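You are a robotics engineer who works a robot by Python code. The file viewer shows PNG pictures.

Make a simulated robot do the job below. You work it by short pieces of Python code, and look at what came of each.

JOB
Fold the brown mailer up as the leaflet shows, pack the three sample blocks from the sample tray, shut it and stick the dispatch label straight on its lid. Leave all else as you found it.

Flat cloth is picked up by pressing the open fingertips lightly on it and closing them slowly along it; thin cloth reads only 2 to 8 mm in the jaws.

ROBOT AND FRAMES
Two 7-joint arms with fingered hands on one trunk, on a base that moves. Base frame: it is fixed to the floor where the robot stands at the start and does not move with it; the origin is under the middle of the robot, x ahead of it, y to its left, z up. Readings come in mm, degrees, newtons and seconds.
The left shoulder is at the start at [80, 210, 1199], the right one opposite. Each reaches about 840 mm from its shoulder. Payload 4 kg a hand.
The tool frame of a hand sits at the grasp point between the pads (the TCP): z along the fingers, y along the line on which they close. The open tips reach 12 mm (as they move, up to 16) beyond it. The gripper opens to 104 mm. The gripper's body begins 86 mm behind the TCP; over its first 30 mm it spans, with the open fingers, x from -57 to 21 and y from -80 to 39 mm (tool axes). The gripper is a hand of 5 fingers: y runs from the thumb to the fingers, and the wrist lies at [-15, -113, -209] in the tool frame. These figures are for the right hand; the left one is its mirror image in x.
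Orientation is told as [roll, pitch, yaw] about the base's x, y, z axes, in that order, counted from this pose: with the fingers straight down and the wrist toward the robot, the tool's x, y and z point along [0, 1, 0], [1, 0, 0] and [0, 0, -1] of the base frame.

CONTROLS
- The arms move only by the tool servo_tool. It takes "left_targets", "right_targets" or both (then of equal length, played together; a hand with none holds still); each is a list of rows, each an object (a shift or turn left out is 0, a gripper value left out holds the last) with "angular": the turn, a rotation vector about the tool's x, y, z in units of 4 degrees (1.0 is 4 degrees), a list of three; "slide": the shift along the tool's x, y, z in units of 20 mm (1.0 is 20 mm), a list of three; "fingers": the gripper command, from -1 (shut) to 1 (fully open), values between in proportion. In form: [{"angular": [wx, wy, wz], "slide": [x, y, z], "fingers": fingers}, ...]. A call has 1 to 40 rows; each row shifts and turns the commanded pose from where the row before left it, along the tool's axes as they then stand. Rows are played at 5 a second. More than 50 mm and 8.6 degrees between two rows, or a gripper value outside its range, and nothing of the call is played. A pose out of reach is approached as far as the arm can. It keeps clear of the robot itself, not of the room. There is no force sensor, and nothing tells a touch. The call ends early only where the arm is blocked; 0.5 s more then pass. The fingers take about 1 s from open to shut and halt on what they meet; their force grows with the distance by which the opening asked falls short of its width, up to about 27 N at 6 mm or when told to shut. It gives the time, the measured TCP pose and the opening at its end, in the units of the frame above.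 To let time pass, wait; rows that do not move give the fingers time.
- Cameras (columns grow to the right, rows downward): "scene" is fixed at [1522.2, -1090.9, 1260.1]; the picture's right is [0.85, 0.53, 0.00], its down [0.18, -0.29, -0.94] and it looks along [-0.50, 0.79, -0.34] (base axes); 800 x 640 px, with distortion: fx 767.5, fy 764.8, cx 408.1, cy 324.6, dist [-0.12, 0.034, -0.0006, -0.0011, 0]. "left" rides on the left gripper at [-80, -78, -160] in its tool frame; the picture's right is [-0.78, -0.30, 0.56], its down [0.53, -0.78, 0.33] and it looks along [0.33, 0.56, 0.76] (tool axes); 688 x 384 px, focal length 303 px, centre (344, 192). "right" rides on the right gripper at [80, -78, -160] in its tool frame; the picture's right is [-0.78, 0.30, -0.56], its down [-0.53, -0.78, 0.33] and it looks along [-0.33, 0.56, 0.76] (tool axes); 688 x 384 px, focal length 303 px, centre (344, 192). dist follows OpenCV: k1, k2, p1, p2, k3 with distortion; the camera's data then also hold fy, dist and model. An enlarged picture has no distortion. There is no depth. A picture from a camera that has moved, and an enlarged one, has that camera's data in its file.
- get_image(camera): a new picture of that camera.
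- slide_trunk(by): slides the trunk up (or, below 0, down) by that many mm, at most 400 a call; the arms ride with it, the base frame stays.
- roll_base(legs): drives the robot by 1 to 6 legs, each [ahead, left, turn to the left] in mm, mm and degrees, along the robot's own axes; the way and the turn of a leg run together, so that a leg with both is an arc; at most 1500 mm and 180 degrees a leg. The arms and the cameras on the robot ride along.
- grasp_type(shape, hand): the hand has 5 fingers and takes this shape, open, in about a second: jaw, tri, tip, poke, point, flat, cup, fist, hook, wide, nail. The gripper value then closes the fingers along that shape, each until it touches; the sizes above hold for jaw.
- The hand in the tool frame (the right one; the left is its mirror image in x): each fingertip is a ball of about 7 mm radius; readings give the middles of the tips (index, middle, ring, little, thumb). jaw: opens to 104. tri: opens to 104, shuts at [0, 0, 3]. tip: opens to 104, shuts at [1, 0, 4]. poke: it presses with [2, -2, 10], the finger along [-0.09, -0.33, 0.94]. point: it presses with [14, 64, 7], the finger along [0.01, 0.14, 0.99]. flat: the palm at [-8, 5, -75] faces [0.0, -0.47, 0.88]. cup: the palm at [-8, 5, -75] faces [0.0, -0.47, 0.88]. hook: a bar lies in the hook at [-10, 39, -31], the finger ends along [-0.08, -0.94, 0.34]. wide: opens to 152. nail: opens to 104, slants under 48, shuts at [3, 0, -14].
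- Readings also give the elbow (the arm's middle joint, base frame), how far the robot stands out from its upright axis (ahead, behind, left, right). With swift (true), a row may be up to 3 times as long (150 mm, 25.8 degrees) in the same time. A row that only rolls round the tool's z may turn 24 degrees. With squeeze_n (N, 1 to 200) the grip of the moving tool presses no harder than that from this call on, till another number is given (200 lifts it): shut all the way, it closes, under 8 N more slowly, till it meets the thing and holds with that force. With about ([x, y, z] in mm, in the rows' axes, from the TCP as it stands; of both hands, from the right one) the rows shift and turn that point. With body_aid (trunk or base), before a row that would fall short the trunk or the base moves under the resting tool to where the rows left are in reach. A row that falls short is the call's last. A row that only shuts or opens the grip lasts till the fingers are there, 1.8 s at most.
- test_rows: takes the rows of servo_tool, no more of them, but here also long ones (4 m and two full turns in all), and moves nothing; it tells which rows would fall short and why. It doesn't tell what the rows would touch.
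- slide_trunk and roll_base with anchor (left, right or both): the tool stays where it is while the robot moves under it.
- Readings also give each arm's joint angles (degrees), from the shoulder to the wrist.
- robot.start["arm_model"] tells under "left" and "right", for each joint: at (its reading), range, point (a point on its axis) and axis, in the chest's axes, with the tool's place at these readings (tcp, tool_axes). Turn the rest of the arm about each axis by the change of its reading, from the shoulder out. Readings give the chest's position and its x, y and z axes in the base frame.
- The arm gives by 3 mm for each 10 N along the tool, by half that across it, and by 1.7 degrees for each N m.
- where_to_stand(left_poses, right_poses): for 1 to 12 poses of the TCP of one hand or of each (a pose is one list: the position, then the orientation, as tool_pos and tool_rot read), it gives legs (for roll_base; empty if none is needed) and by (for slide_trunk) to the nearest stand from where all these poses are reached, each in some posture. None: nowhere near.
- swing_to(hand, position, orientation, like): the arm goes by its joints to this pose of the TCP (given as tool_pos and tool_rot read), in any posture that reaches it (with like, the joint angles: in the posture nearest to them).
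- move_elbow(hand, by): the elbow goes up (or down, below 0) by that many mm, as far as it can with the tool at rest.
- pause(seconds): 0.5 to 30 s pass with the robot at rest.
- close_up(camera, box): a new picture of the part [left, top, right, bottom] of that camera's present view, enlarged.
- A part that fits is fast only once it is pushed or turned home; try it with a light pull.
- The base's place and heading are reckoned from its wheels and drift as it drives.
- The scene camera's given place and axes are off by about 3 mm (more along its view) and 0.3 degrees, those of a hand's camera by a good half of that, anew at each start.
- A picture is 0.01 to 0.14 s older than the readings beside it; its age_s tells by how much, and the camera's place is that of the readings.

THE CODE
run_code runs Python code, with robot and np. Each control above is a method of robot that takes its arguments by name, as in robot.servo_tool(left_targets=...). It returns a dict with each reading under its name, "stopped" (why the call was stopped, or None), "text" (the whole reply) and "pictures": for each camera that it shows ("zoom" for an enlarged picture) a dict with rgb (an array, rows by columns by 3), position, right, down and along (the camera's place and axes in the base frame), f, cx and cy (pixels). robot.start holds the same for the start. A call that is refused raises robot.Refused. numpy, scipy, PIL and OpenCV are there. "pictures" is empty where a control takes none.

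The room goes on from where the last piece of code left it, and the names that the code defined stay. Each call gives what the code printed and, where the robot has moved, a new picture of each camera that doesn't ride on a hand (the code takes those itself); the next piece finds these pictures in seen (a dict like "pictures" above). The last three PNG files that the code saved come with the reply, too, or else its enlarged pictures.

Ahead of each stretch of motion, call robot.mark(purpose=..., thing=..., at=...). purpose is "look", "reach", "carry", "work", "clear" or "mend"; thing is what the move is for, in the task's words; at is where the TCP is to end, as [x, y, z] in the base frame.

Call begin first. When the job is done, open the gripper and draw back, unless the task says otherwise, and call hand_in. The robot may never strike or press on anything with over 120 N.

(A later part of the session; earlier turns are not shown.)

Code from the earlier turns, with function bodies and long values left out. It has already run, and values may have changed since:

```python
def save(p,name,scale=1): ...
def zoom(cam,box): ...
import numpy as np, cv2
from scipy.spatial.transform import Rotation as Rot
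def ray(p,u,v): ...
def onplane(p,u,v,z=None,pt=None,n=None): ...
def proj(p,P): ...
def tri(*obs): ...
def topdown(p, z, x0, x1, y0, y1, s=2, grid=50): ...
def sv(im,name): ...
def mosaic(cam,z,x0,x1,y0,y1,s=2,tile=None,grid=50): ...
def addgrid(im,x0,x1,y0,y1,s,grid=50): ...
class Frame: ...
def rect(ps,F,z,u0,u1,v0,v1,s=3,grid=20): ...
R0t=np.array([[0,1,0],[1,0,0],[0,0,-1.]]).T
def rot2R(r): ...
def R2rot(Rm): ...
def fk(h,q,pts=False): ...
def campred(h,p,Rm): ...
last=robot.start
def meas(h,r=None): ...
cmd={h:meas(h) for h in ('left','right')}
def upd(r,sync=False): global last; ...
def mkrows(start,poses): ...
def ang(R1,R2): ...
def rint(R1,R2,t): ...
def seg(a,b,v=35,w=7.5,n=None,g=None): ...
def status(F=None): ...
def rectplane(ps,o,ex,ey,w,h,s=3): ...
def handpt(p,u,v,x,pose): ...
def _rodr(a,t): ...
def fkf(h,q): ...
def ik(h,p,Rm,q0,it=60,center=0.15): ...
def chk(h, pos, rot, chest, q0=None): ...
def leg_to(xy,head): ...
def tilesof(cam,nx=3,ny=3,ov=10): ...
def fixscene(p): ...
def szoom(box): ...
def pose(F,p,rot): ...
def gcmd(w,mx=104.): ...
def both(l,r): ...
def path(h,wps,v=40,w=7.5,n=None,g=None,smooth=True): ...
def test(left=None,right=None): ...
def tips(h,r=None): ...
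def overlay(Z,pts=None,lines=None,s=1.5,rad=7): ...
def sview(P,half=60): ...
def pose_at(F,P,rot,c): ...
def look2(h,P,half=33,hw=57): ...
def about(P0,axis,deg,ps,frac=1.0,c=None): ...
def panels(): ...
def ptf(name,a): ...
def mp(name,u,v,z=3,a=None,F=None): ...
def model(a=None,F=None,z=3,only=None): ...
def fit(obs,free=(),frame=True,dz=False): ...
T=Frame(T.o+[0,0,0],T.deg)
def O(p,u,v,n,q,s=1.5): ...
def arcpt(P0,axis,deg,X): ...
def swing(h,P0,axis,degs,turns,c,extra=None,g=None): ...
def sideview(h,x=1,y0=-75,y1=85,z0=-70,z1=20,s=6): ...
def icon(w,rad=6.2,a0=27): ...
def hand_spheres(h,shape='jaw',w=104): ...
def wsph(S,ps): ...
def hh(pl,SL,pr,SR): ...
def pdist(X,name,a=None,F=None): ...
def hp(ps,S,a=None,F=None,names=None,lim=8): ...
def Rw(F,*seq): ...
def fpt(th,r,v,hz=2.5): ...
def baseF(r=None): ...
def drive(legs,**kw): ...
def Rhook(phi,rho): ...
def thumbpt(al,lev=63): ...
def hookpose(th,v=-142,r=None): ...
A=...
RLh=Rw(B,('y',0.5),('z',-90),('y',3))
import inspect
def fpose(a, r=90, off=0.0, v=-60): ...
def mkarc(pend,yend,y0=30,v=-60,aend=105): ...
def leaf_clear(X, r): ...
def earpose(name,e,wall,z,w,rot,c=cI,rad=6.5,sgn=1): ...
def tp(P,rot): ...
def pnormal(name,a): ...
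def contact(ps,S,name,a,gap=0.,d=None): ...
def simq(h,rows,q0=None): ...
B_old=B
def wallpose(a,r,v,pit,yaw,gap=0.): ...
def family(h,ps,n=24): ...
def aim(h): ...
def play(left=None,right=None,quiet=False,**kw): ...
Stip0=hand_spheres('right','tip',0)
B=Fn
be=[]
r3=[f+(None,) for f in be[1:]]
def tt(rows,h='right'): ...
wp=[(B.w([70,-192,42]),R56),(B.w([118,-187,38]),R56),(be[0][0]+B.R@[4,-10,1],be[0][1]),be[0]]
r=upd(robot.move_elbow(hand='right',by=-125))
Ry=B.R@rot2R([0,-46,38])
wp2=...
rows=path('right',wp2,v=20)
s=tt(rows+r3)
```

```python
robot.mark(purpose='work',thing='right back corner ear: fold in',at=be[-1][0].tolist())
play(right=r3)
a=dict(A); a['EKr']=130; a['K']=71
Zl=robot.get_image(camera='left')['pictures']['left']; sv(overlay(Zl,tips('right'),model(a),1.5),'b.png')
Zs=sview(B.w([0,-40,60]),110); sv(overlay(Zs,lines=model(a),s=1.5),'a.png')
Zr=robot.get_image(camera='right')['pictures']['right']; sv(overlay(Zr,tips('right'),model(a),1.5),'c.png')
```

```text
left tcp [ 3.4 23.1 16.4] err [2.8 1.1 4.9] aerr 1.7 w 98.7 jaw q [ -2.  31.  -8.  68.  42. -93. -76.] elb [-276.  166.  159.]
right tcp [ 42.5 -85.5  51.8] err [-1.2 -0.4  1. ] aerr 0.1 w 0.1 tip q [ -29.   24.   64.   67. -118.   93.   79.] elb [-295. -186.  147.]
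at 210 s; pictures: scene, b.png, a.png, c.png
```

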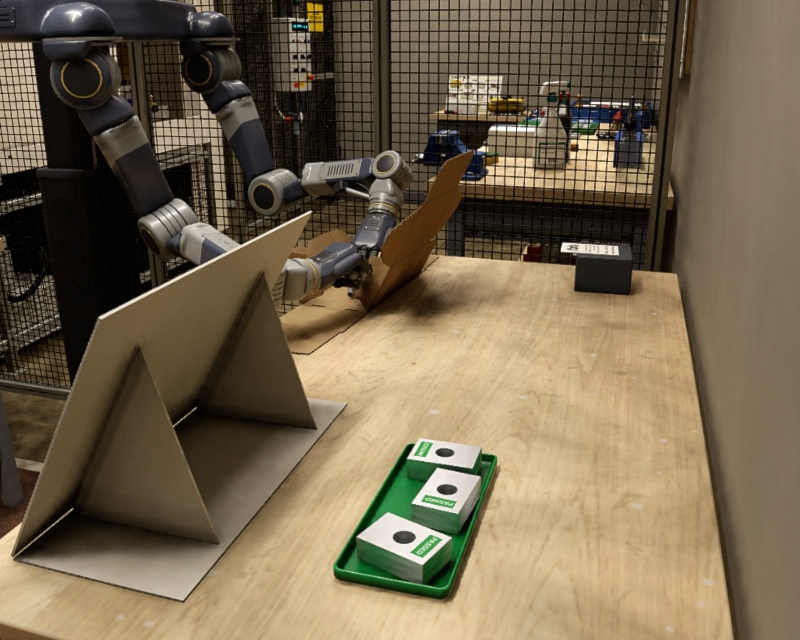

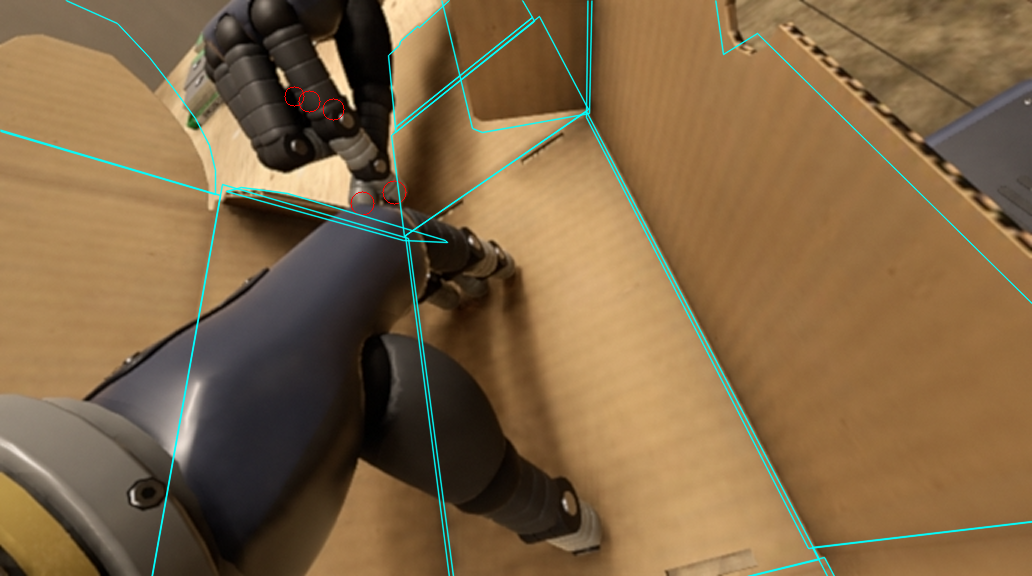

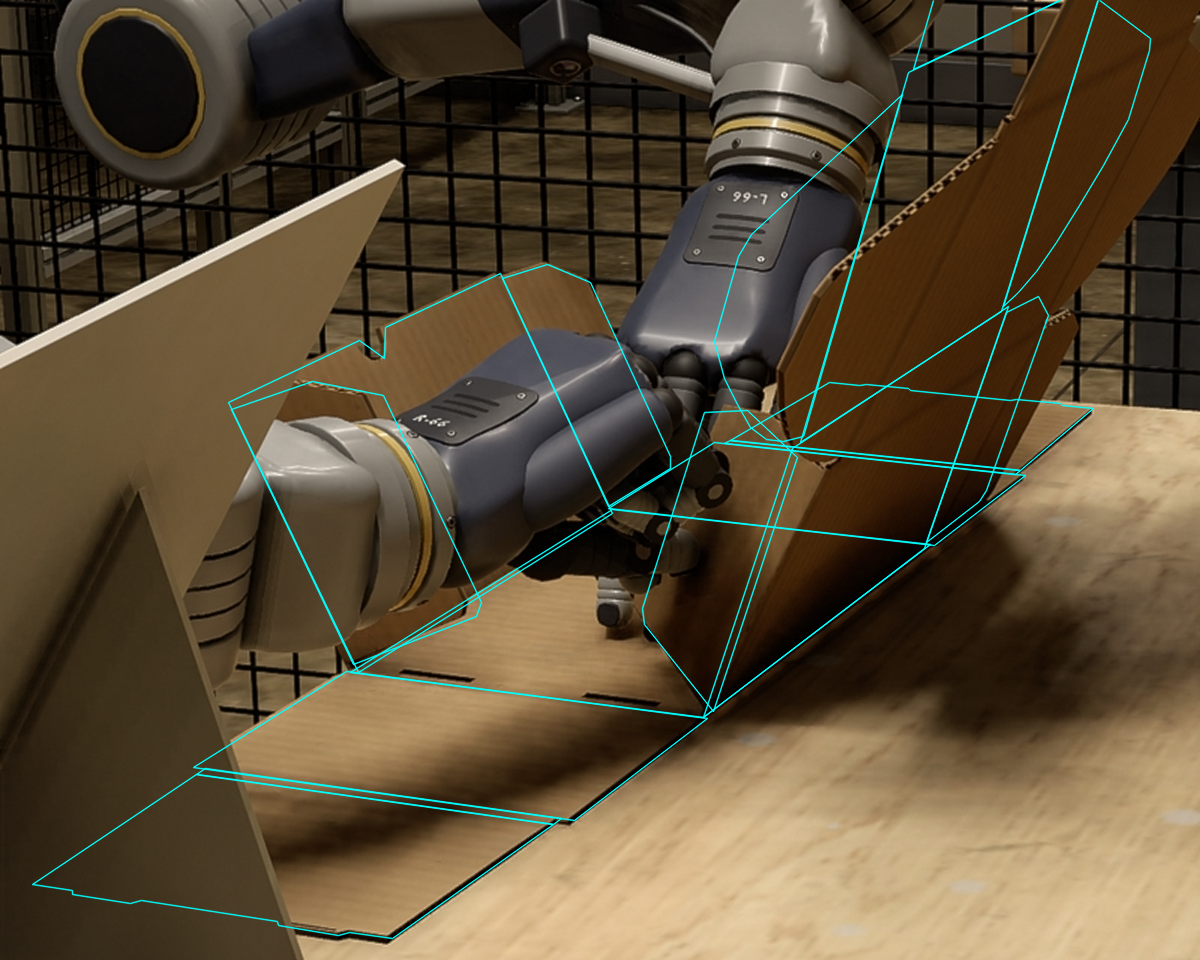

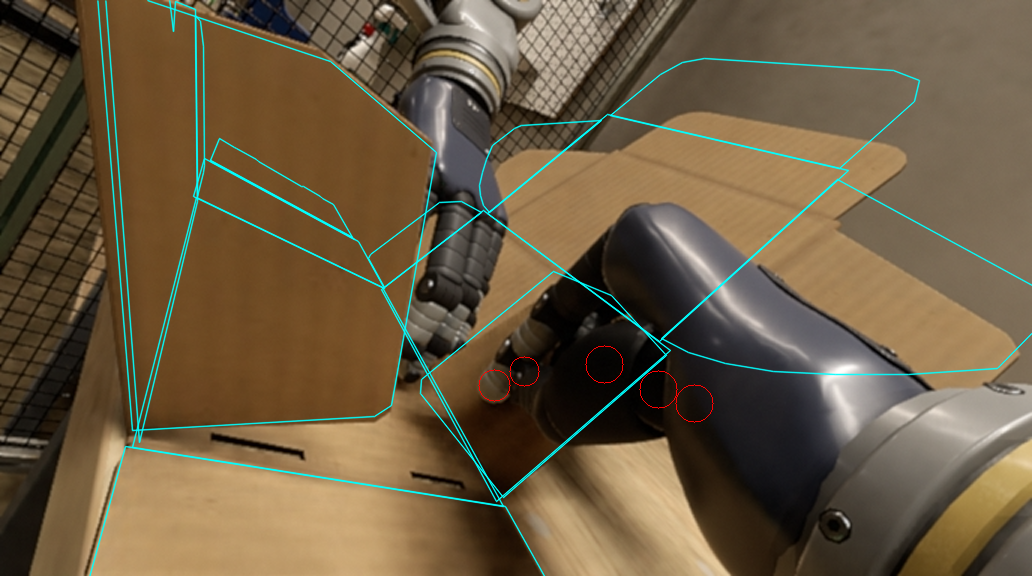

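```python
import linecache
fn=inspect.getsourcefile(tt) or tt.__code__.co_filename; print(fn, tt.__code__.co_filename, hh.__code__.co_filename, fit.__code__.co_filename)
keys=[k for k in linecache.cache if k.startswith(tt.__code__.co_filename[:5])]; print(keys)
```

```text
code85 code85 code36 code27
['code8', 'code80', 'code81', 'code82', 'code83', 'code84', 'code85', 'code86', 'code87', 'code88', 'code89']
at 210 s; pictures: none, as the robot has not moved
```

```python
Zs=sview(B.w([60,-90,55]),50); 
a=dict(A); a['K']=61; a['EKr']=124
sv(overlay(Zs,lines=model(a,z=0),s=1.5),'a.png')
Zl=zoom('left',[60,40,400,230]); sv(overlay(Zl,None,model(a),1.5),'b.png')
Zr=robot.get_image(camera='right')['pictures']['right']; sv(overlay(Zr,None,model(a,z=0),1.5),'c.png')
```

```text
at 210 s; pictures: a.png, b.png, c.png
```

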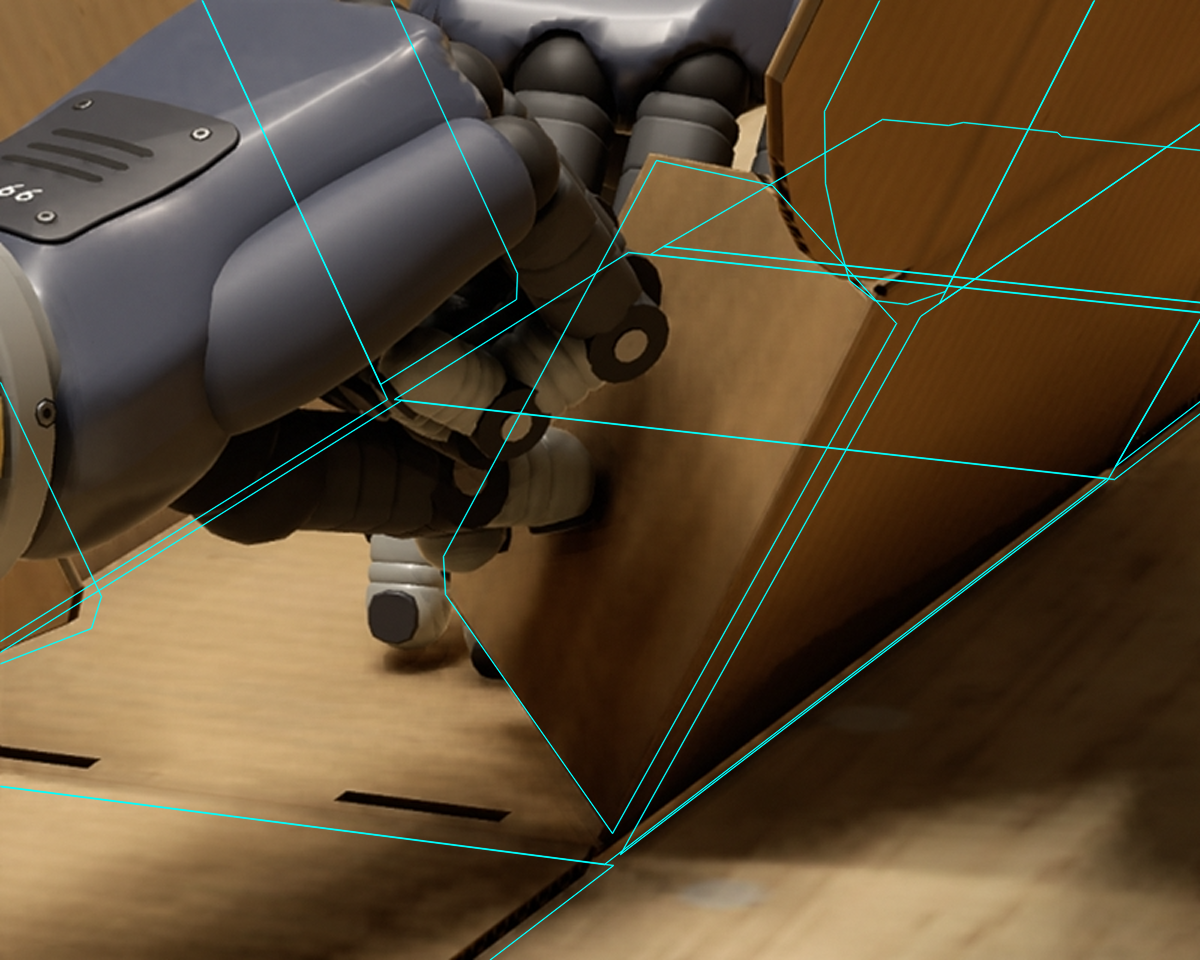

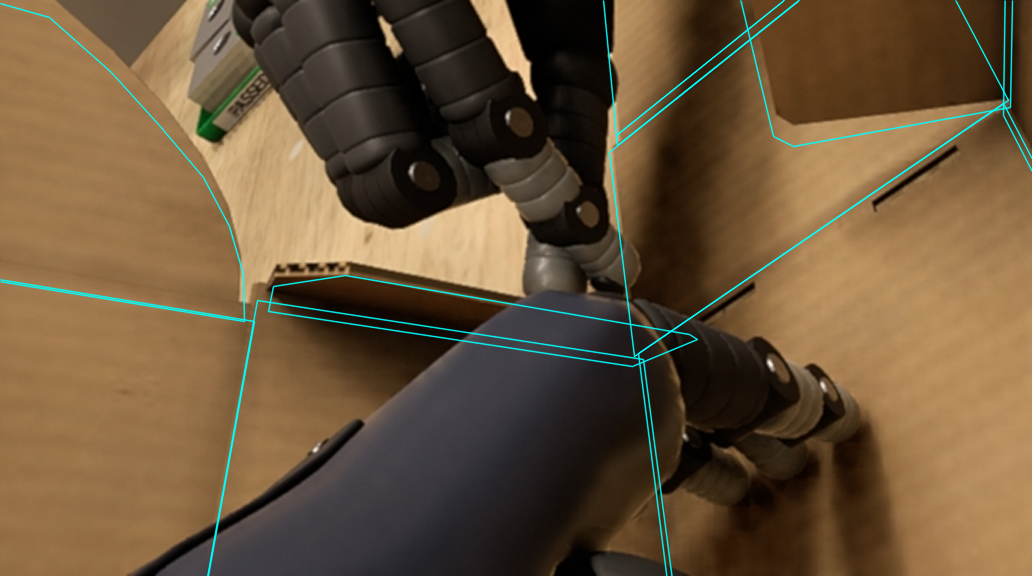

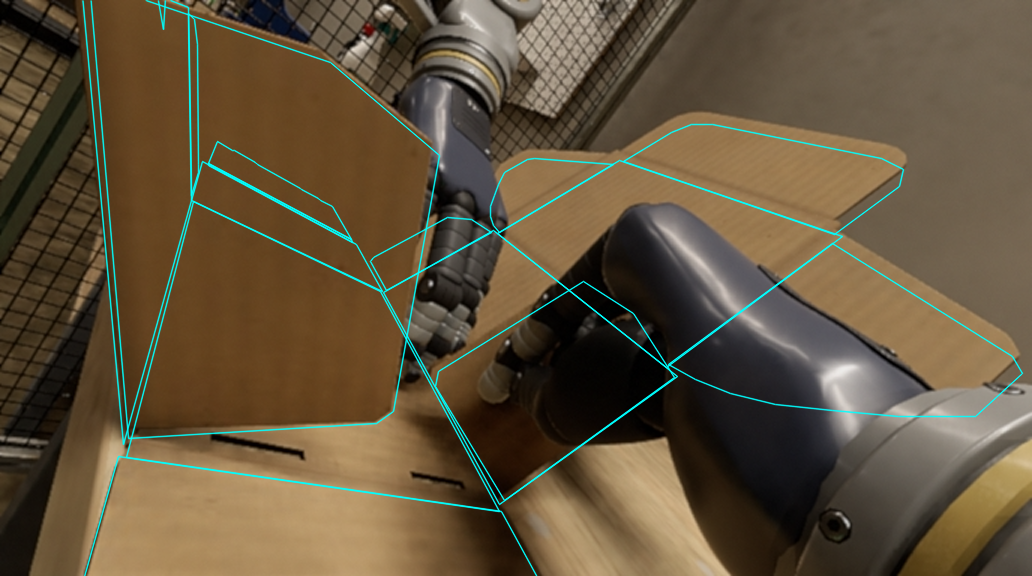

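```python
A.update(K=71.,EKr=78.,EFr=79.,F=64.)
def Sjaw(h,w):
    S=hand_spheres(h,'jaw',w); S[:,3]-=np.where(S[:,3]<10,0.7,0); return S
def mirr(Rl):   # mirror a right-hand orientation (box axes) into the left hand's
    M=np.diag([1,-1,1.]); return M@Rl@np.diag([-1,1,1.])
def Rloc(*seq):
    Rm=R0t
    for ax,d in seq: Rm=Rot.from_euler(ax,d,degrees=True).as_matrix()@Rm
    return Rm
def table_clear(ps,S):
    X,r_=wsph(S,ps); Q=T.l(X); du=np.maximum(-201.5-Q[:,0],0); dz=np.maximum(np.maximum(Q[:,2],-40-Q[:,2]),0); return (np.hypot(du,dz)-r_).min()
R1=Rloc(('y',-82),('x',90),('y',8),('z',25)); R2=Rloc(('y',-55),('z',78))
print(np.round(R1,2),ang(R1,R2))
cIo=np.array([6,59,3.])
def raisepose(s,Fr,side='r',r=165,gap=0.):
    sg=-1 if side=='r' else 1; h='right' if side=='r' else 'left'
    f=np.interp(s,[0,12,50,88],[0,0.04,0.55,1]); Rl=rint(R1,R2,f); c=cIo.copy()
    if side=='l': Rl=mirr(Rl); c[0]*=-1
    u=np.interp(s,[0,6,14,40,88],[-53,-53,-44,-30,-22]); ss=np.radians(s); d=1.5+6+gap
    P=[u,sg*(107.5+r*np.cos(ss)+d*np.sin(ss)),1.5+r*np.sin(ss)-d*np.cos(ss)]
    Rm=Fr.R@Rl; return (Fr.w(P)-Rm@c,Rm)
B2=Frame(B.w([-21,0,0]),B.deg-1); Bk=B; B=B2
S104=Sjaw('right',104)
for s in [-4,0,5,10,20,30,40,50,60,70,80,88]:
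    ps=raisepose(s,B); a=dict(A); a['Sr']=max(s,0)
    print(s,B.l(ps[0]).round(),{k:v[0] for k,v in hp(ps,S104,a).items()},'tab %.0f leaf %.0f'%(table_clear(ps,S104),leaf_clear(*wsph(S104,ps))))
ps0=raisepose(-4,B); B=Bk
for q,e in family('right',ps0,10): print(q.round(),e.round())
```

```text
[[ 0.1  0.5  0.8]
 [ 0.1 -0.8  0.5]
 [ 1.  -0.  -0.1]] 116.08906693732578
-4 [ -88. -224.  -22.] {} tab 14 leaf 201
0 [ -88. -225.  -10.] {'Ir': -2.4} tab 15 leaf 199
5 [ -89. -226.    2.] {'Ir': -2.2} tab 15 leaf 197
10 [ -85. -225.   15.] {'Ir': -3.2} tab 11 leaf 195
20 [ -82. -226.   33.] {'Ir': -1.4} tab 14 leaf 193
30 [ -78. -226.   47.] {'Ir': 0.2} tab 33 leaf 191
40 [ -71. -223.   62.] {'Ir': 0.2} tab 58 leaf 185
50 [ -65. -217.   76.] {'Ir': 0.2} tab 63 leaf 185
60 [ -56. -206.   90.] {'Ir': 0.2} tab 56 leaf 172
70 [ -46. -192.  102.] {'Ir': 0.2} tab 51 leaf 141
80 [ -34. -174.  113.] {'Ir': 0.2} tab 53 leaf 122
88 [ -24. -158.  120.] {'Ir': 0.2} tab 61 leaf 112
[-107.  -38.    7.   80.  -66.  -96. -135.] [-465. -337.  202.]
[  -2.  -36.   -5.   80. -156.  -42. -113.] [-712. -152.  194.]
[   4.  -36.   -5.   80. -164.  -40. -108.] [-713. -132.  195.]
[   4.  -36.   -5.   80. -164.  -40. -108.] [-713. -132.  195.]
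[ 35. -38.  -8.  80. 152. -42. -80.] [-686.  -30.  203.]
[ 55. -40.  -8.  80. 128. -51. -66.] [-642.   25.  209.]
[-107.  -38.    7.   80.  114.   96.   45.] [-465. -337.  202.]
[-77. -36.   5.  80.  92.  78.  42.] [-566. -332.  195.]
[-29. -35.  -1.  80.  55.  52.  50.] [-685. -237.  192.]
[-26. -35.  -1.  80.  51.  50.  52.] [-691. -226.  192.]
[ 73. -41.  -7.  80. -70.  61. 120.] [-587.   58.  214.]
at 210 s; pictures: none, as the robot has not moved
```

```python
c0=cmd['right']
Rh=B.R@rint(R1,R2,0.55)
wp=[(B.w([27,-108,52]),c0[1]),(B.w([14,-140,54]),c0[1]),(B.w([-25,-195,72]),rint(c0[1],Rh,0.45)),(B.w([-95,-235,80]),Rh)]
rows=path('right',wp,v=26)
for r in rows: print(B.l(r[0]).round(),{k:v[0] for k,v in hp(r[:2],Stip0,lim=15).items()},round(table_clear(r[:2],Stip0)),round(leaf_clear(*wsph(Stip0,r[:2]))))
print(hp(rows[-1][:2],S104,lim=30),table_clear(rows[-1][:2],S104))
cmd['right']=rows[-1][:2]; nxt=path('right',[(ps0[0]+B.R@[-25,0,15],ps0[1]),ps0],v=30); cmd['right']=c0
s=tt(rows+nxt); print(s)
if 'every' in s:
    robot.mark(purpose='reach',thing='right side wall of the mailer',at=ps0[0].tolist())
    play(right=rows,quiet=True)
    r=upd(robot.grasp_type(shape='jaw',hand='right')); status()
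    Zl=robot.get_image(camera='left')['pictures']['left']; sv(overlay(Zl,None,model(),1.5),'b.png')
    Zs=sview(B.w([0,-60,60]),90); sv(overlay(Zs,lines=model(),s=1.5),'a.png')
    Zr=robot.get_image(camera='right')['pictures']['right']; sv(overlay(Zr,tips('right'),model(),1.5),'c.png')
```

```text
[  29. -105.   52.] {'EKr': -7.7} 36 113
[  19. -126.   53.] {'EKr': -4.9} 38 100
[   9. -147.   56.] {} 40 91
[  -2. -163.   62.] {} 44 92
[ -14. -180.   67.] {} 48 98
[ -26. -196.   72.] {} 50 108
[ -43. -205.   74.] {} 53 127
[ -61. -215.   76.] {} 57 151
[ -78. -225.   78.] {} 63 168
[ -95. -235.   80.] {} 68 173
{} 71.23278922107154
every row is in reach
left tcp [ 3.4 23.  16.5] err [2.8 1.  5. ] aerr 1.6 w 98.6 jaw q [ -2.  31.  -8.  67.  42. -93. -76.] elb [-275.  164.  157.]
right tcp [ -94.5 -235.2   80.2] err [ 0.5 -0.2  0.2] aerr 0.4 w 97.5 jaw q [-23. -25.  42.  80. -42.  73.  94.] elb [-509. -315.  159.]
at 216 s; pictures: scene, b.png, a.png, c.png
```

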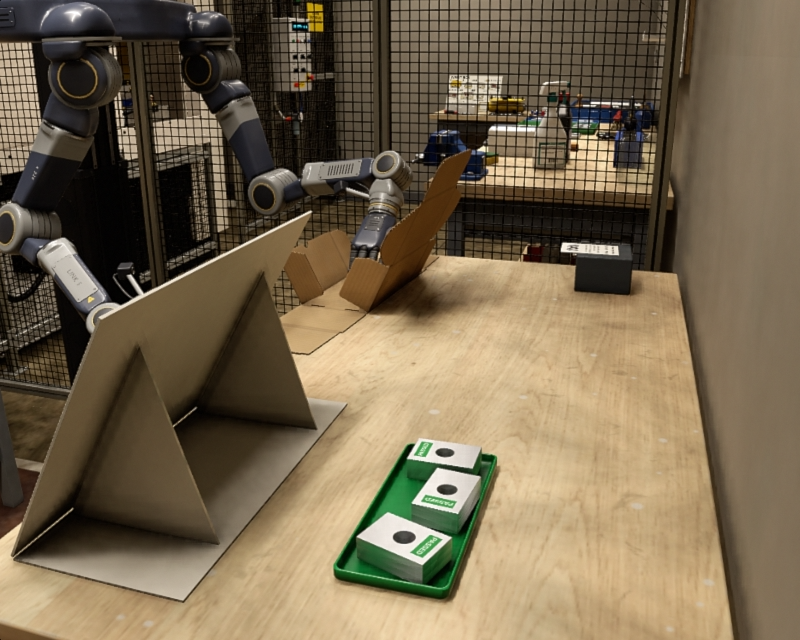

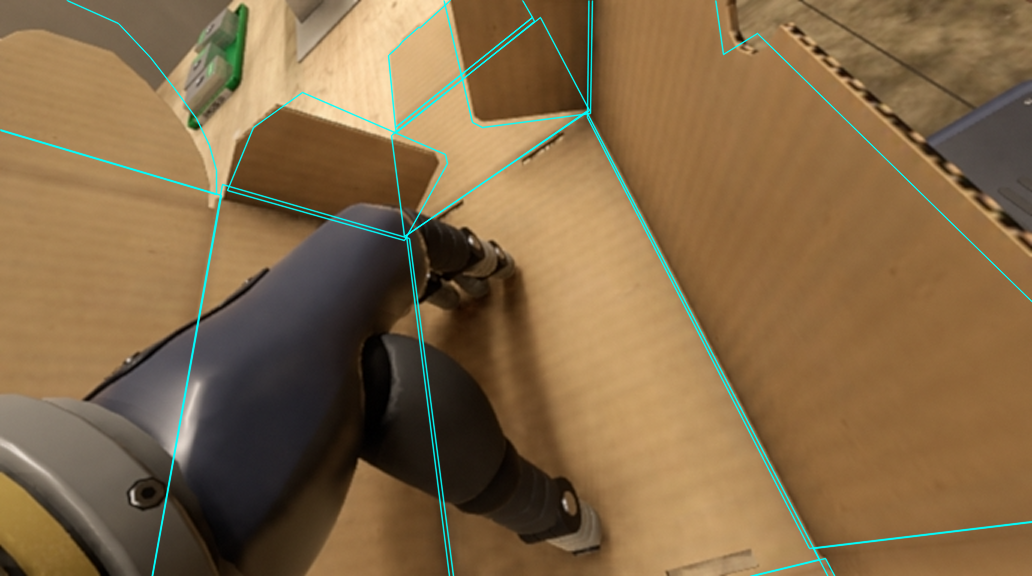

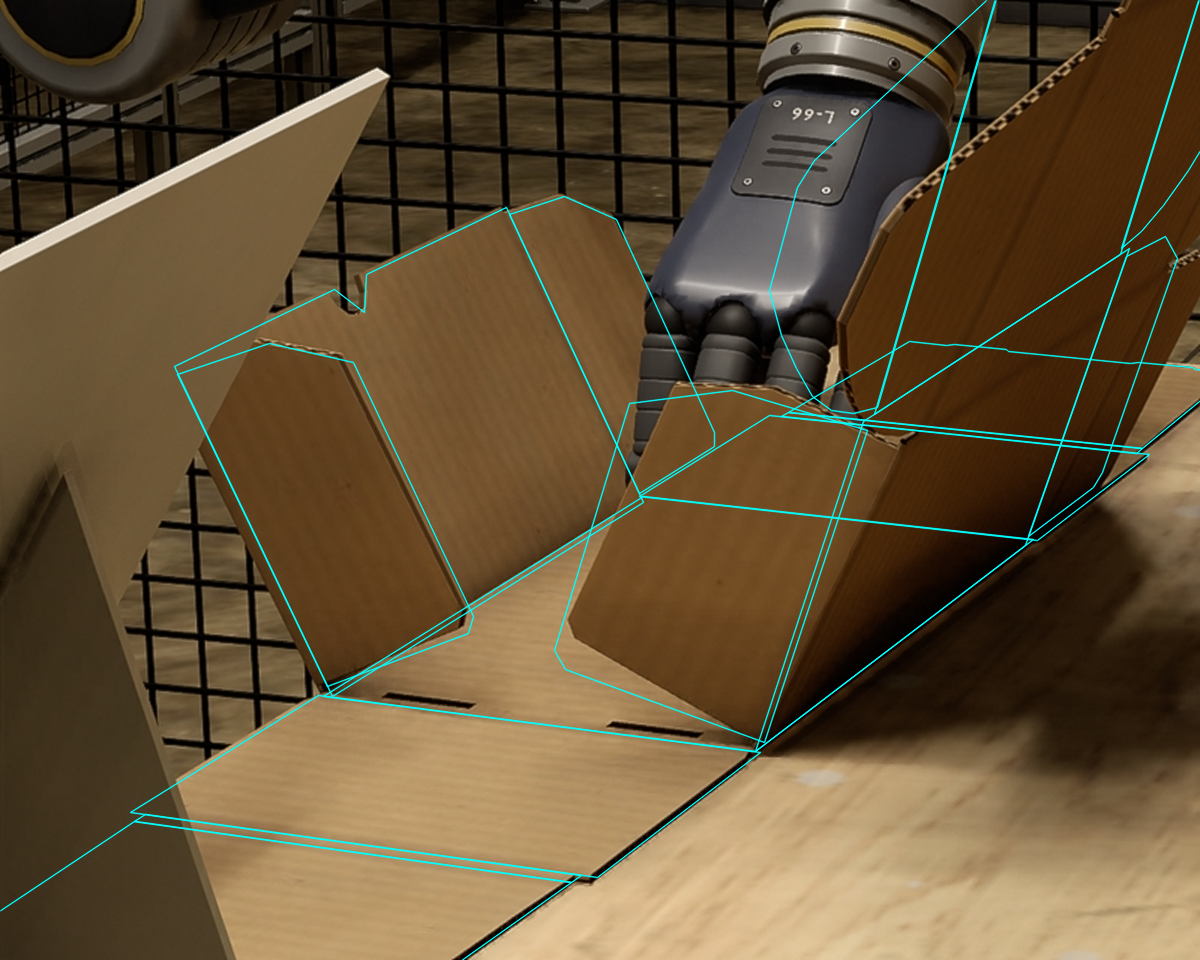

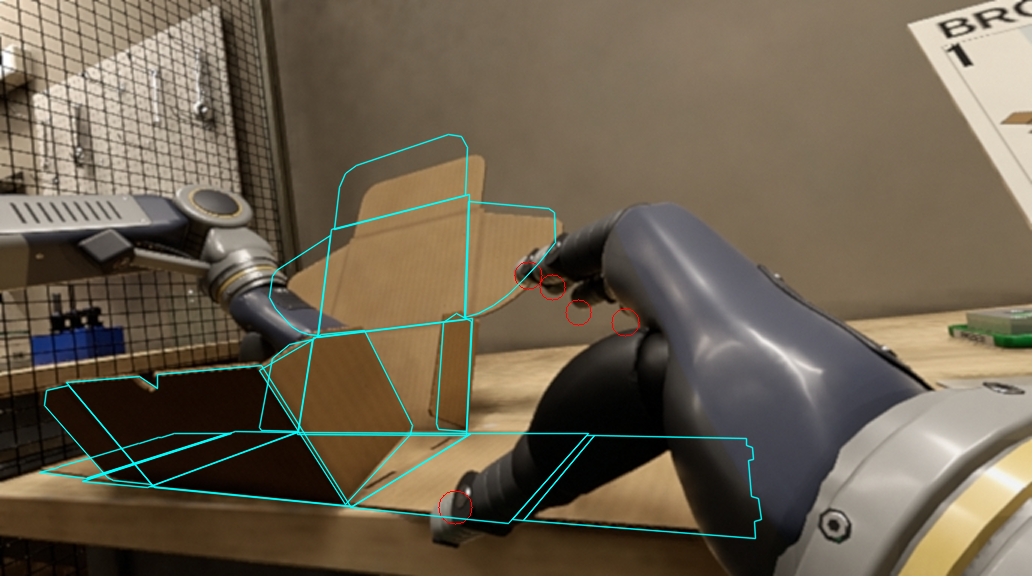

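```python
A['K']=62.; A['EKr']=85.
obs=[O(Zs,574,636,'EKr',(70,-163,0)),O(Zs,567,620,'EKr',(74,-167.5,0)),O(Zs,677,386,'EKr',(151,-167.5,0)),O(Zs,900,447,'EKr',(167.5,-104.5,0)),O(Zs,462,625,'EFr',(-70,-163,0)),O(Zs,341,359,'EFr',(-151,-167.5,0)),O(Zs,358,275,'F',(-170,10,3)),O(Zs,562,195,'EFl',(-165,142,3)),
O(Zs,387,695,'base',(-49,-101.5,3)),O(Zs,700,735,'base',(49,-101.5,3)),O(Zs,593,878,'Sr',(68.5,-211.5,3)),
O(Zl,275,108,'EKr',(151,-167.5,3)),O(Zl,440,160,'EKr',(74,-167.5,3)),O(Zl,483,121,'EFr',(-70,-163,3)),O(Zl,780,30,'F',(-170,10,3)),O(Zl,563,133,'base',(-49,-101.5,3)),O(Zl,752,555,'base',(-49,101.5,3)),
O(Zr,431,416,'EKr',(70,-163,1.5)),O(Zr,411,428,'EFr',(-74,-167.5,0)),O(Zr,364,329,'EFr',(-151,-167.5,0))]
Fn,an=fit(obs,free=('F','K','EFr','EKr'))
sv(overlay(Zr,None,model(an,Fn),1.5),'c.png'); save(zoom('right',[150,190,340,350]),'a.png',1.5)
```

```text
fit [-121.4   85.4    0. ] turn -5.04 {'F': np.float64(63.1), 'K': np.float64(63.6), 'EFr': np.float64(79.4), 'EKr': np.float64(85.6)} res [1.  0.3 1.  2.1 2.4 1.1 0.4 1.2 0.4 0.2 0.9 2.3 2.3 2.3 1.3 2.  0.2 2.5 2.2 1.6]
at 218 s; pictures: c.png, a.png
```

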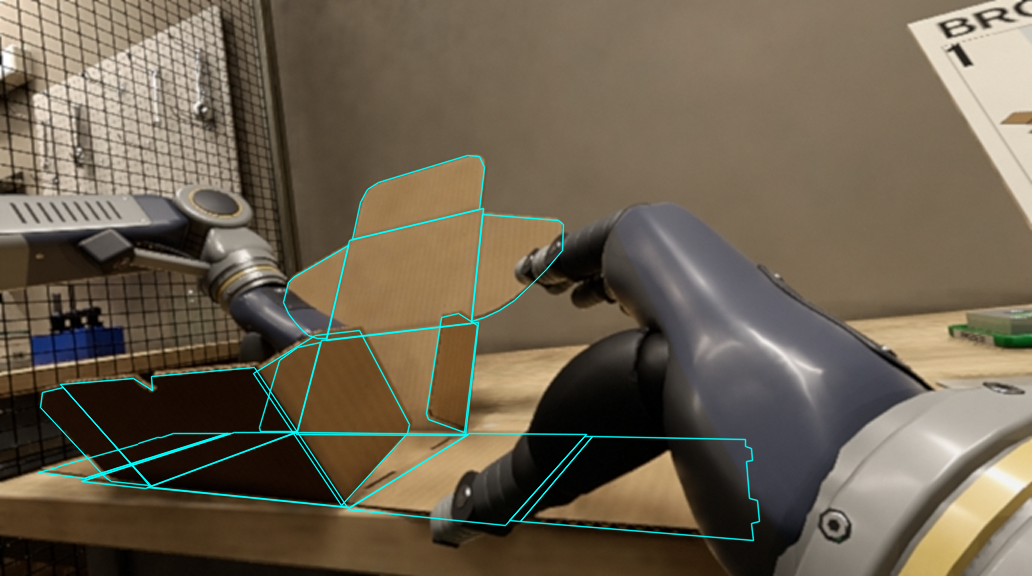

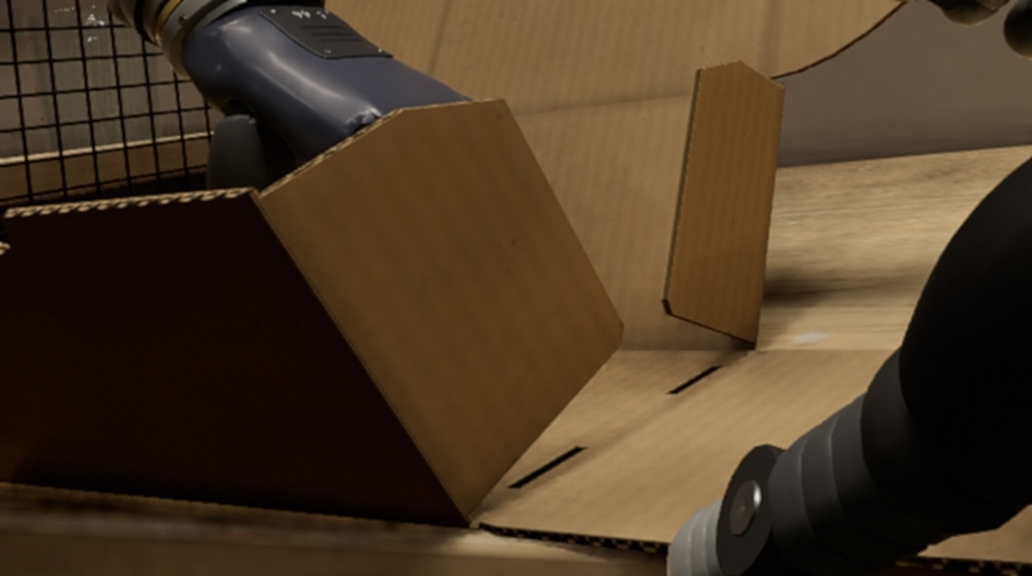

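```python
B=Fn; A.update({k:an[k] for k in ('F','K','EFr','EKr')})
SL=Sjaw('left',104)
pL,RL=cmd['left']; RL2=Rot.from_euler('z',-3.0,degrees=True).as_matrix()@RL
pc=contact((B.w([-58,8,21]),RL2),SL,'F',A,0,d=B.R@np.array([1.,0,0])); print(B.l(pc[0]),hp(pc,SL,lim=12))
X=B.l(pc[0]+np.array(last['left_fingertips'])@RL2.T); print(X)
eu=B.R@np.array([1.,0,0]); up=np.array([0,0,1.])
lp=[(pL+up*9,RL,None),(B.w([-16,18,24]),rint(RL,RL2,0.4),None),(B.w([-38,11,23]),rint(RL,RL2,0.8),None),(pc[0]+eu*6,RL2,None)]+[(pc[0]-eu*d,RL2,None) for d in (0,5,10,14.5,18)]
for r in lp: print(B.l(r[0]).round(),hp(r[:2],SL,lim=6),round(hh(r[:2],SL,cmd['right'],S104)[0]))
s=tt(lp,'left'); print(s)
```

```text
[-62.7   8.   21. ] {'base': (6.6, [11, 59, 4]), 'F': (0.0, [-6, 59, 3])}
[[-67.5 -50.1  18.5]
 [-50.3 -50.2  16.1]
 [-32.3 -51.1  19.2]
 [-17.6 -47.7  37.7]
 [-65.2  68.4  19.4]]
[ 2. 21. 20.] {} 206
[-16.  18.  24.] {} 196
[-38.  11.  23.] {} 185
[-57.   8.  21.] {'F': (5.4, [-6, 59, 3])} 176
[-63.   8.  21.] {'F': (0.0, [-6, 59, 3])} 174
[-68.   8.  21.] {'F': (-4.4, [-6, 59, 3])} 172
[-73.   8.  21.] {'F': (-7.6, [0, -60, 2])} 170
[-77.   8.  21.] {'F': (-8.2, [0, -56, -7])} 169
[-81.   8.  21.] {'F': (-8.2, [0, -56, -7])} 167
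every row is in reach
at 220 s; pictures: scene
```

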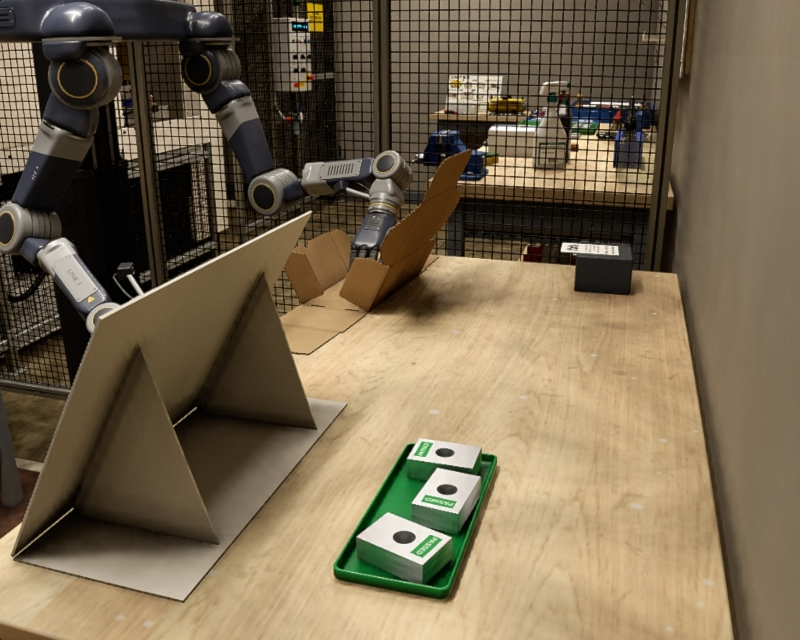

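```python
Bk=B; B2=Frame(B.w([-17.5,0,0]),B.deg-0.8)
RL3=B2.R@B_old.R.T@RLh
lp2=[(B2.w([-45,14,28]),rint(RL2,RL3,0.3),None),(B2.w([-22,40,32]),rint(RL2,RL3,0.6),None),(B2.w([-6,66,28]),RL3,None),(B2.w([-2,73,19]),RL3,None),(B2.w([-2,73,14]),RL3,None),(B2.w([-2,73,11]),RL3,None)]
B=B2; ps0=raisepose(-4,B2); wait=(ps0[0]+B2.R@[-24,0,2],ps0[1])
rp=path('right',[(B2.w([-110,-232,45]),rint(cmd['right'][1],ps0[1],0.6)),wait],n=len(lp)+len(lp2))
for r in rp[::2]: print(B.l(r[0]).round(),hp(r[:2],S104,lim=10),round(table_clear(r[:2],S104)))
r=robot.test_rows(left_targets=mkrows(cmd['left'],lp+lp2),right_targets=mkrows(cmd['right'],rp)); print(r['text'][:200])
if 'every row' in r['text']:
    robot.mark(purpose='work',thing='mailer: draw it to the table edge and hold it',at=lp2[-1][0].tolist())
    play(lp+lp2,rp); print(B.l(tips('left')),B.l(tips('right')))
    Zl=robot.get_image(camera='left')['pictures']['left']; sv(overlay(Zl,None,model(),1.5),'b.png')
    Zs=sview(B.w([0,-40,60]),110); sv(overlay(Zs,lines=model(),s=1.5),'a.png')
    Zr=robot.get_image(camera='right')['pictures']['right']; sv(overlay(Zr,tips('right'),model(z=0)+[T.w(np.array([[-201.5,-300,0],[-201.5,200,0.]]))],1.5),'c.png')
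else: B=Bk
```

```text
[ -77. -236.   76.] {} 75
[ -85. -235.   68.] {} 69
[ -93. -234.   61.] {} 57
[-102. -233.   53.] {} 46
[-110. -232.   45.] {} 42
[-111. -229.   23.] {'Ir': (3.0, [-28, 60, 0])} 29
[-112. -227.    2.] {'Ir': (4.6, [-11, 59, 4])} 31
[-112. -224.  -20.] {} 36
every row is in reach
left fingertips at the last pose, as now bent (base frame): [[636.0, 85.0, 806.0], [653.0, 87.0, 805.0], [670.0, 90.0, 807.0], [685.0, 95.0, 825.0], [620.0, 202.0, 807.0]]
right 
left tcp [-4.2 75.  19.6] err [-2.2  2.   8.6] aerr 2.2 w 99.0 jaw q [   5.   30.   -8.   70.   43. -102.  -86.] elb [-269.  174.  157.]
right tcp [-106.5 -220.1   11.9] err [ 5.8  3.9 31.8] aerr 9.6 w 97.8 jaw q [ 20. -39.  -5.  81.  -9.  49.  84.] elb [-552. -222.  206.]
!! left far from aim; robot aim - meas [  3.   -1.4 -10.3]  turn about the tool's z of: [230.0, 0.0]
trunk travel left (down, up): [-599.0, 241.0]
robot x, y, heading: [211.9, -83.4, 16.9]
stands out: [543.0, 270.0, 283.0, 289.0]
chest position: [206.6, -81.6, 1224.6]
chest axes: [[0.9566, 0.2914, 0.0037], [-0.2914, 0.9566, -0.0028], [-0.0043, 0.0016, 1.0]]
!! right far from aim; robot aim - meas [ -7.6  -3.8 -37.5]  turn about the tool's z of: [230.0, 0.0]
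trunk travel left (down, up): [-599.0, 241.0]
robot x, y, heading: [211.9, -83.4, 16.9]
stands out: [543.0, 270.0, 283.0, 289.0]
chest position: [206.6, -81.6, 1224.6]
chest axes: [[0.9566, 0.2914, 0.0037], [-0.2914, 0.9566, -0.0028], [-0.0043, 0.0016, 1.0]]
[[-10.7  15.2  18.2]
 [  4.4   9.4  19.3]
 [ 23.7  14.7  20.2]
 [ 38.2  18.1  38.8]
 [ -3.1 134.9  17.2]] [[ -73.7 -260.9   23.6]
 [ -69.8 -270.5   14.4]
 [ -72.9 -276.     4.7]
 [ -90.5 -284.5  -20.5]
 [-139.2 -170.9    3.5]]
at 228 s; pictures: scene, b.png, a.png, c.png
```

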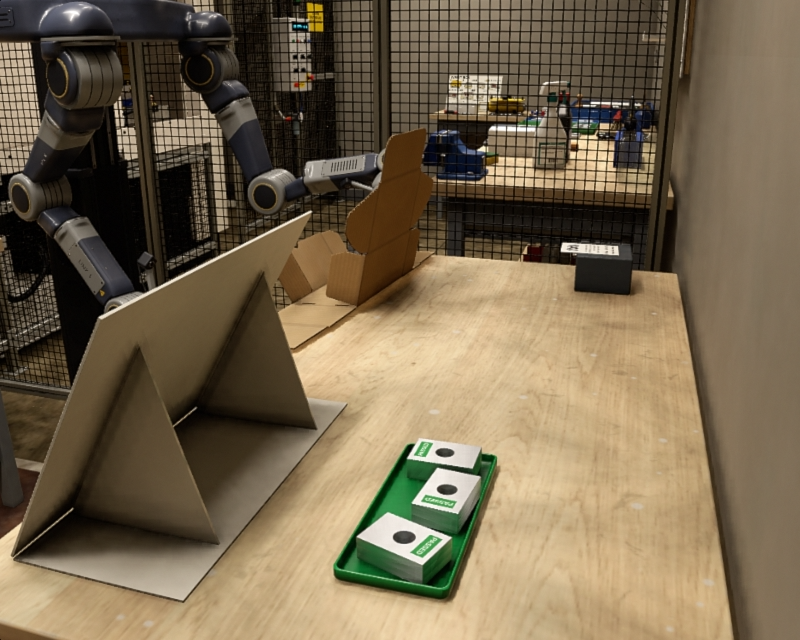

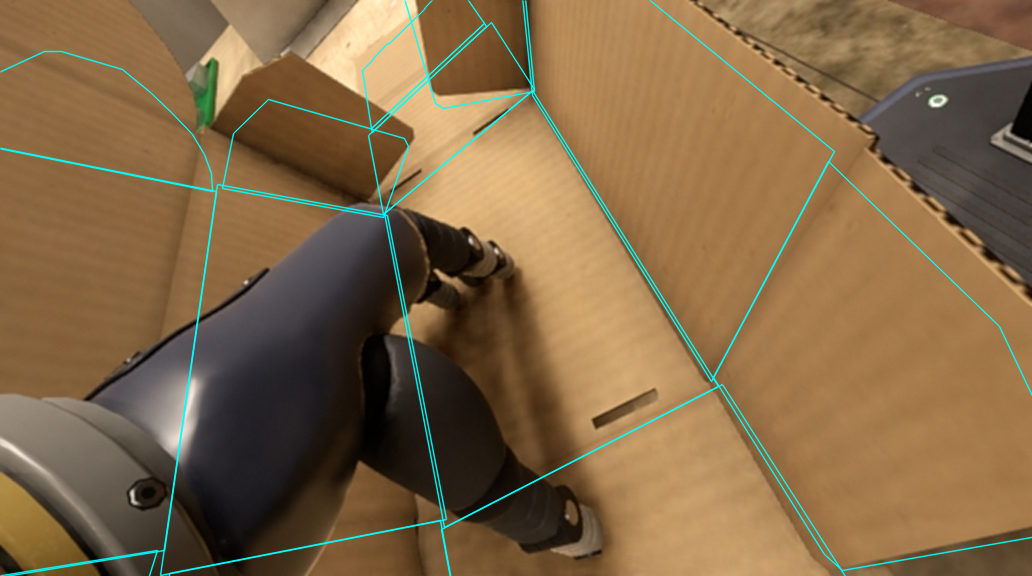

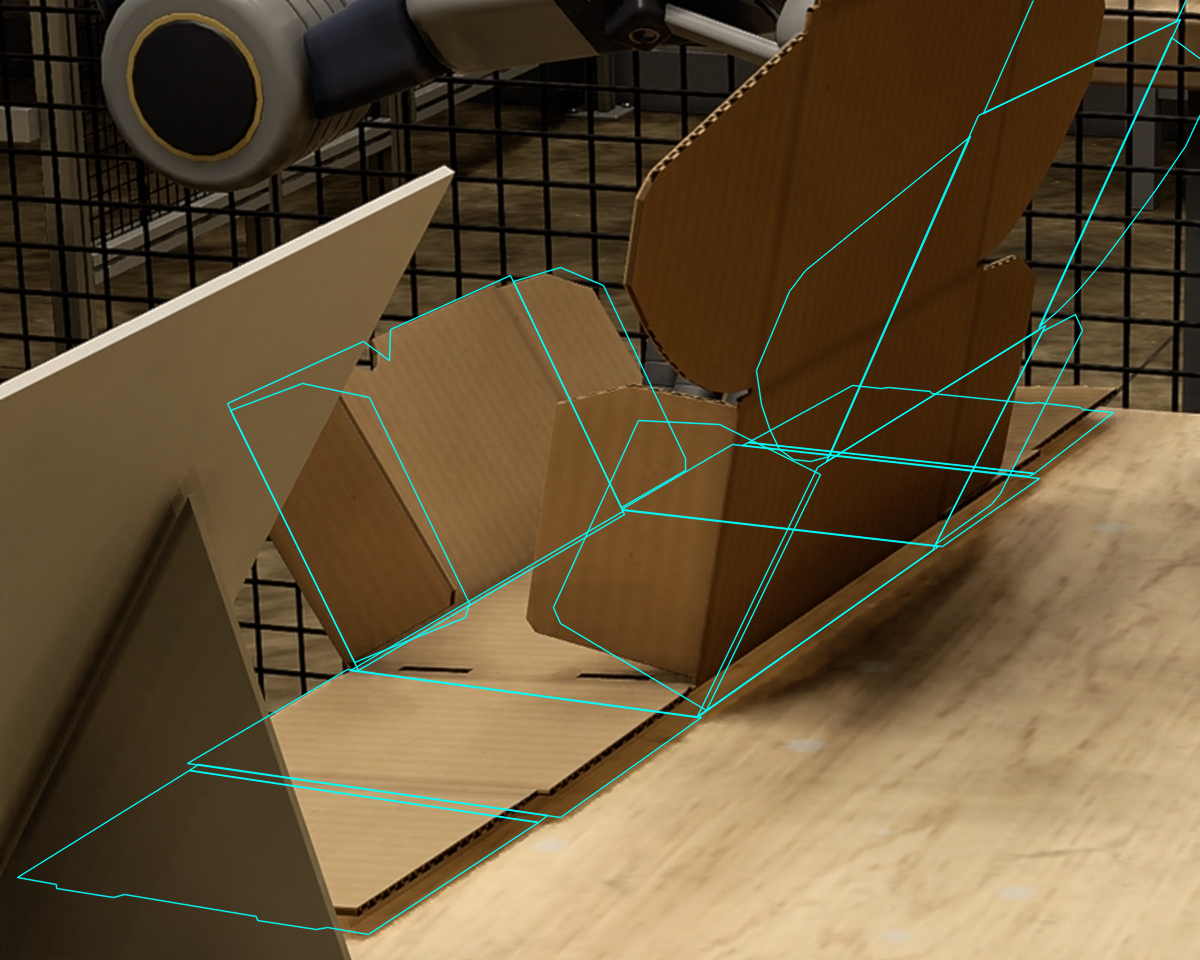

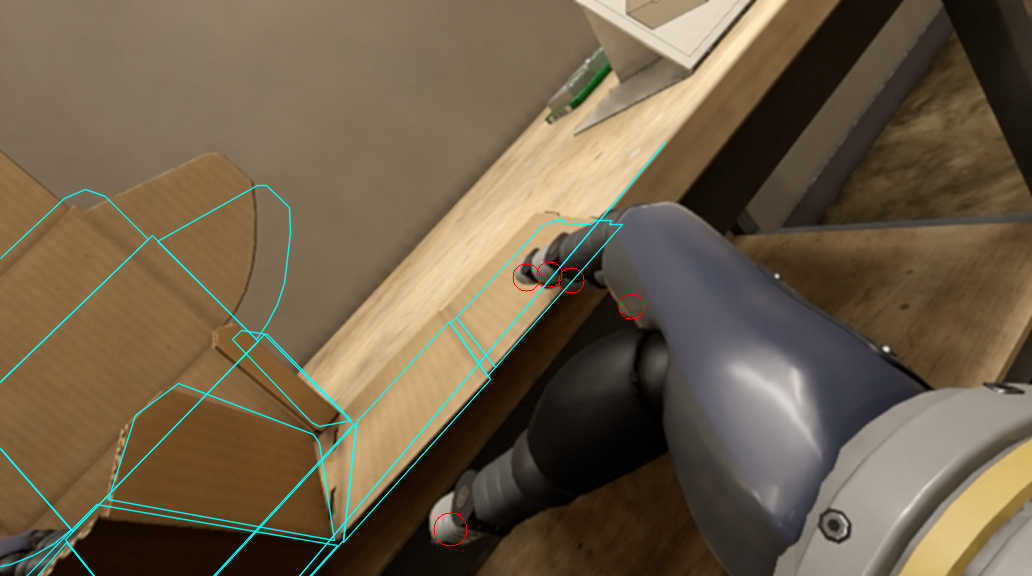

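```python
p,Rm=cmd['right']; eu=B.R@np.array([1.,0,0])
rp=[(p+up*14,Rm,None),(p+up*30,Rm,None),(p+up*46-eu*3,Rm,None),(p+up*52-eu*16,Rm,None),(p+up*48-eu*30,Rm,None)]
robot.mark(purpose='mend',thing='right side panel of the mailer: get off its edge',at=rp[-1][0].tolist())
play(right=rp); print(B.l(tips('left')),B.l(tips('right')))
Zl=robot.get_image(camera='left')['pictures']['left']; sv(overlay(Zl,None,model(),1.5),'b.png')
Zs=sview(B.w([0,-40,60]),110); sv(overlay(Zs,lines=model(),s=1.5),'a.png')
Zr=robot.get_image(camera='right')['pictures']['right']; sv(overlay(Zr,tips('right'),model(z=0)+[T.w(np.array([[-201.5,-300,0],[-201.5,200,0.]]))],1.5),'c.png')
```

```text
left tcp [-0.8 77.  17. ] err [1.2 4.  6. ] aerr 1.4 w 100.3 jaw q [   5.   30.   -8.   70.   42. -101.  -86.] elb [-270.  174.  156.]
right tcp [-142.  -224.6   26.9] err [ 0.3 -0.6 -1.2] aerr 0.1 w 97.6 jaw q [ 16. -51.  -4.  93.  -5.  41.  87.] elb [-595. -225.  250.]
[[ -6.6  17.1  14.9]
 [ 10.6  16.7  12.8]
 [ 27.8  17.   16.8]
 [ 42.3  20.3  35.4]
 [ -0.3 136.9  15.3]] [[-108.1 -268.9   30.6]
 [-107.4 -273.1   14.9]
 [-113.8 -275.3   -1.8]
 [-132.8 -286.   -13.2]
 [-172.7 -172.9   27.7]]
at 233 s; pictures: scene, b.png, a.png, c.png
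```

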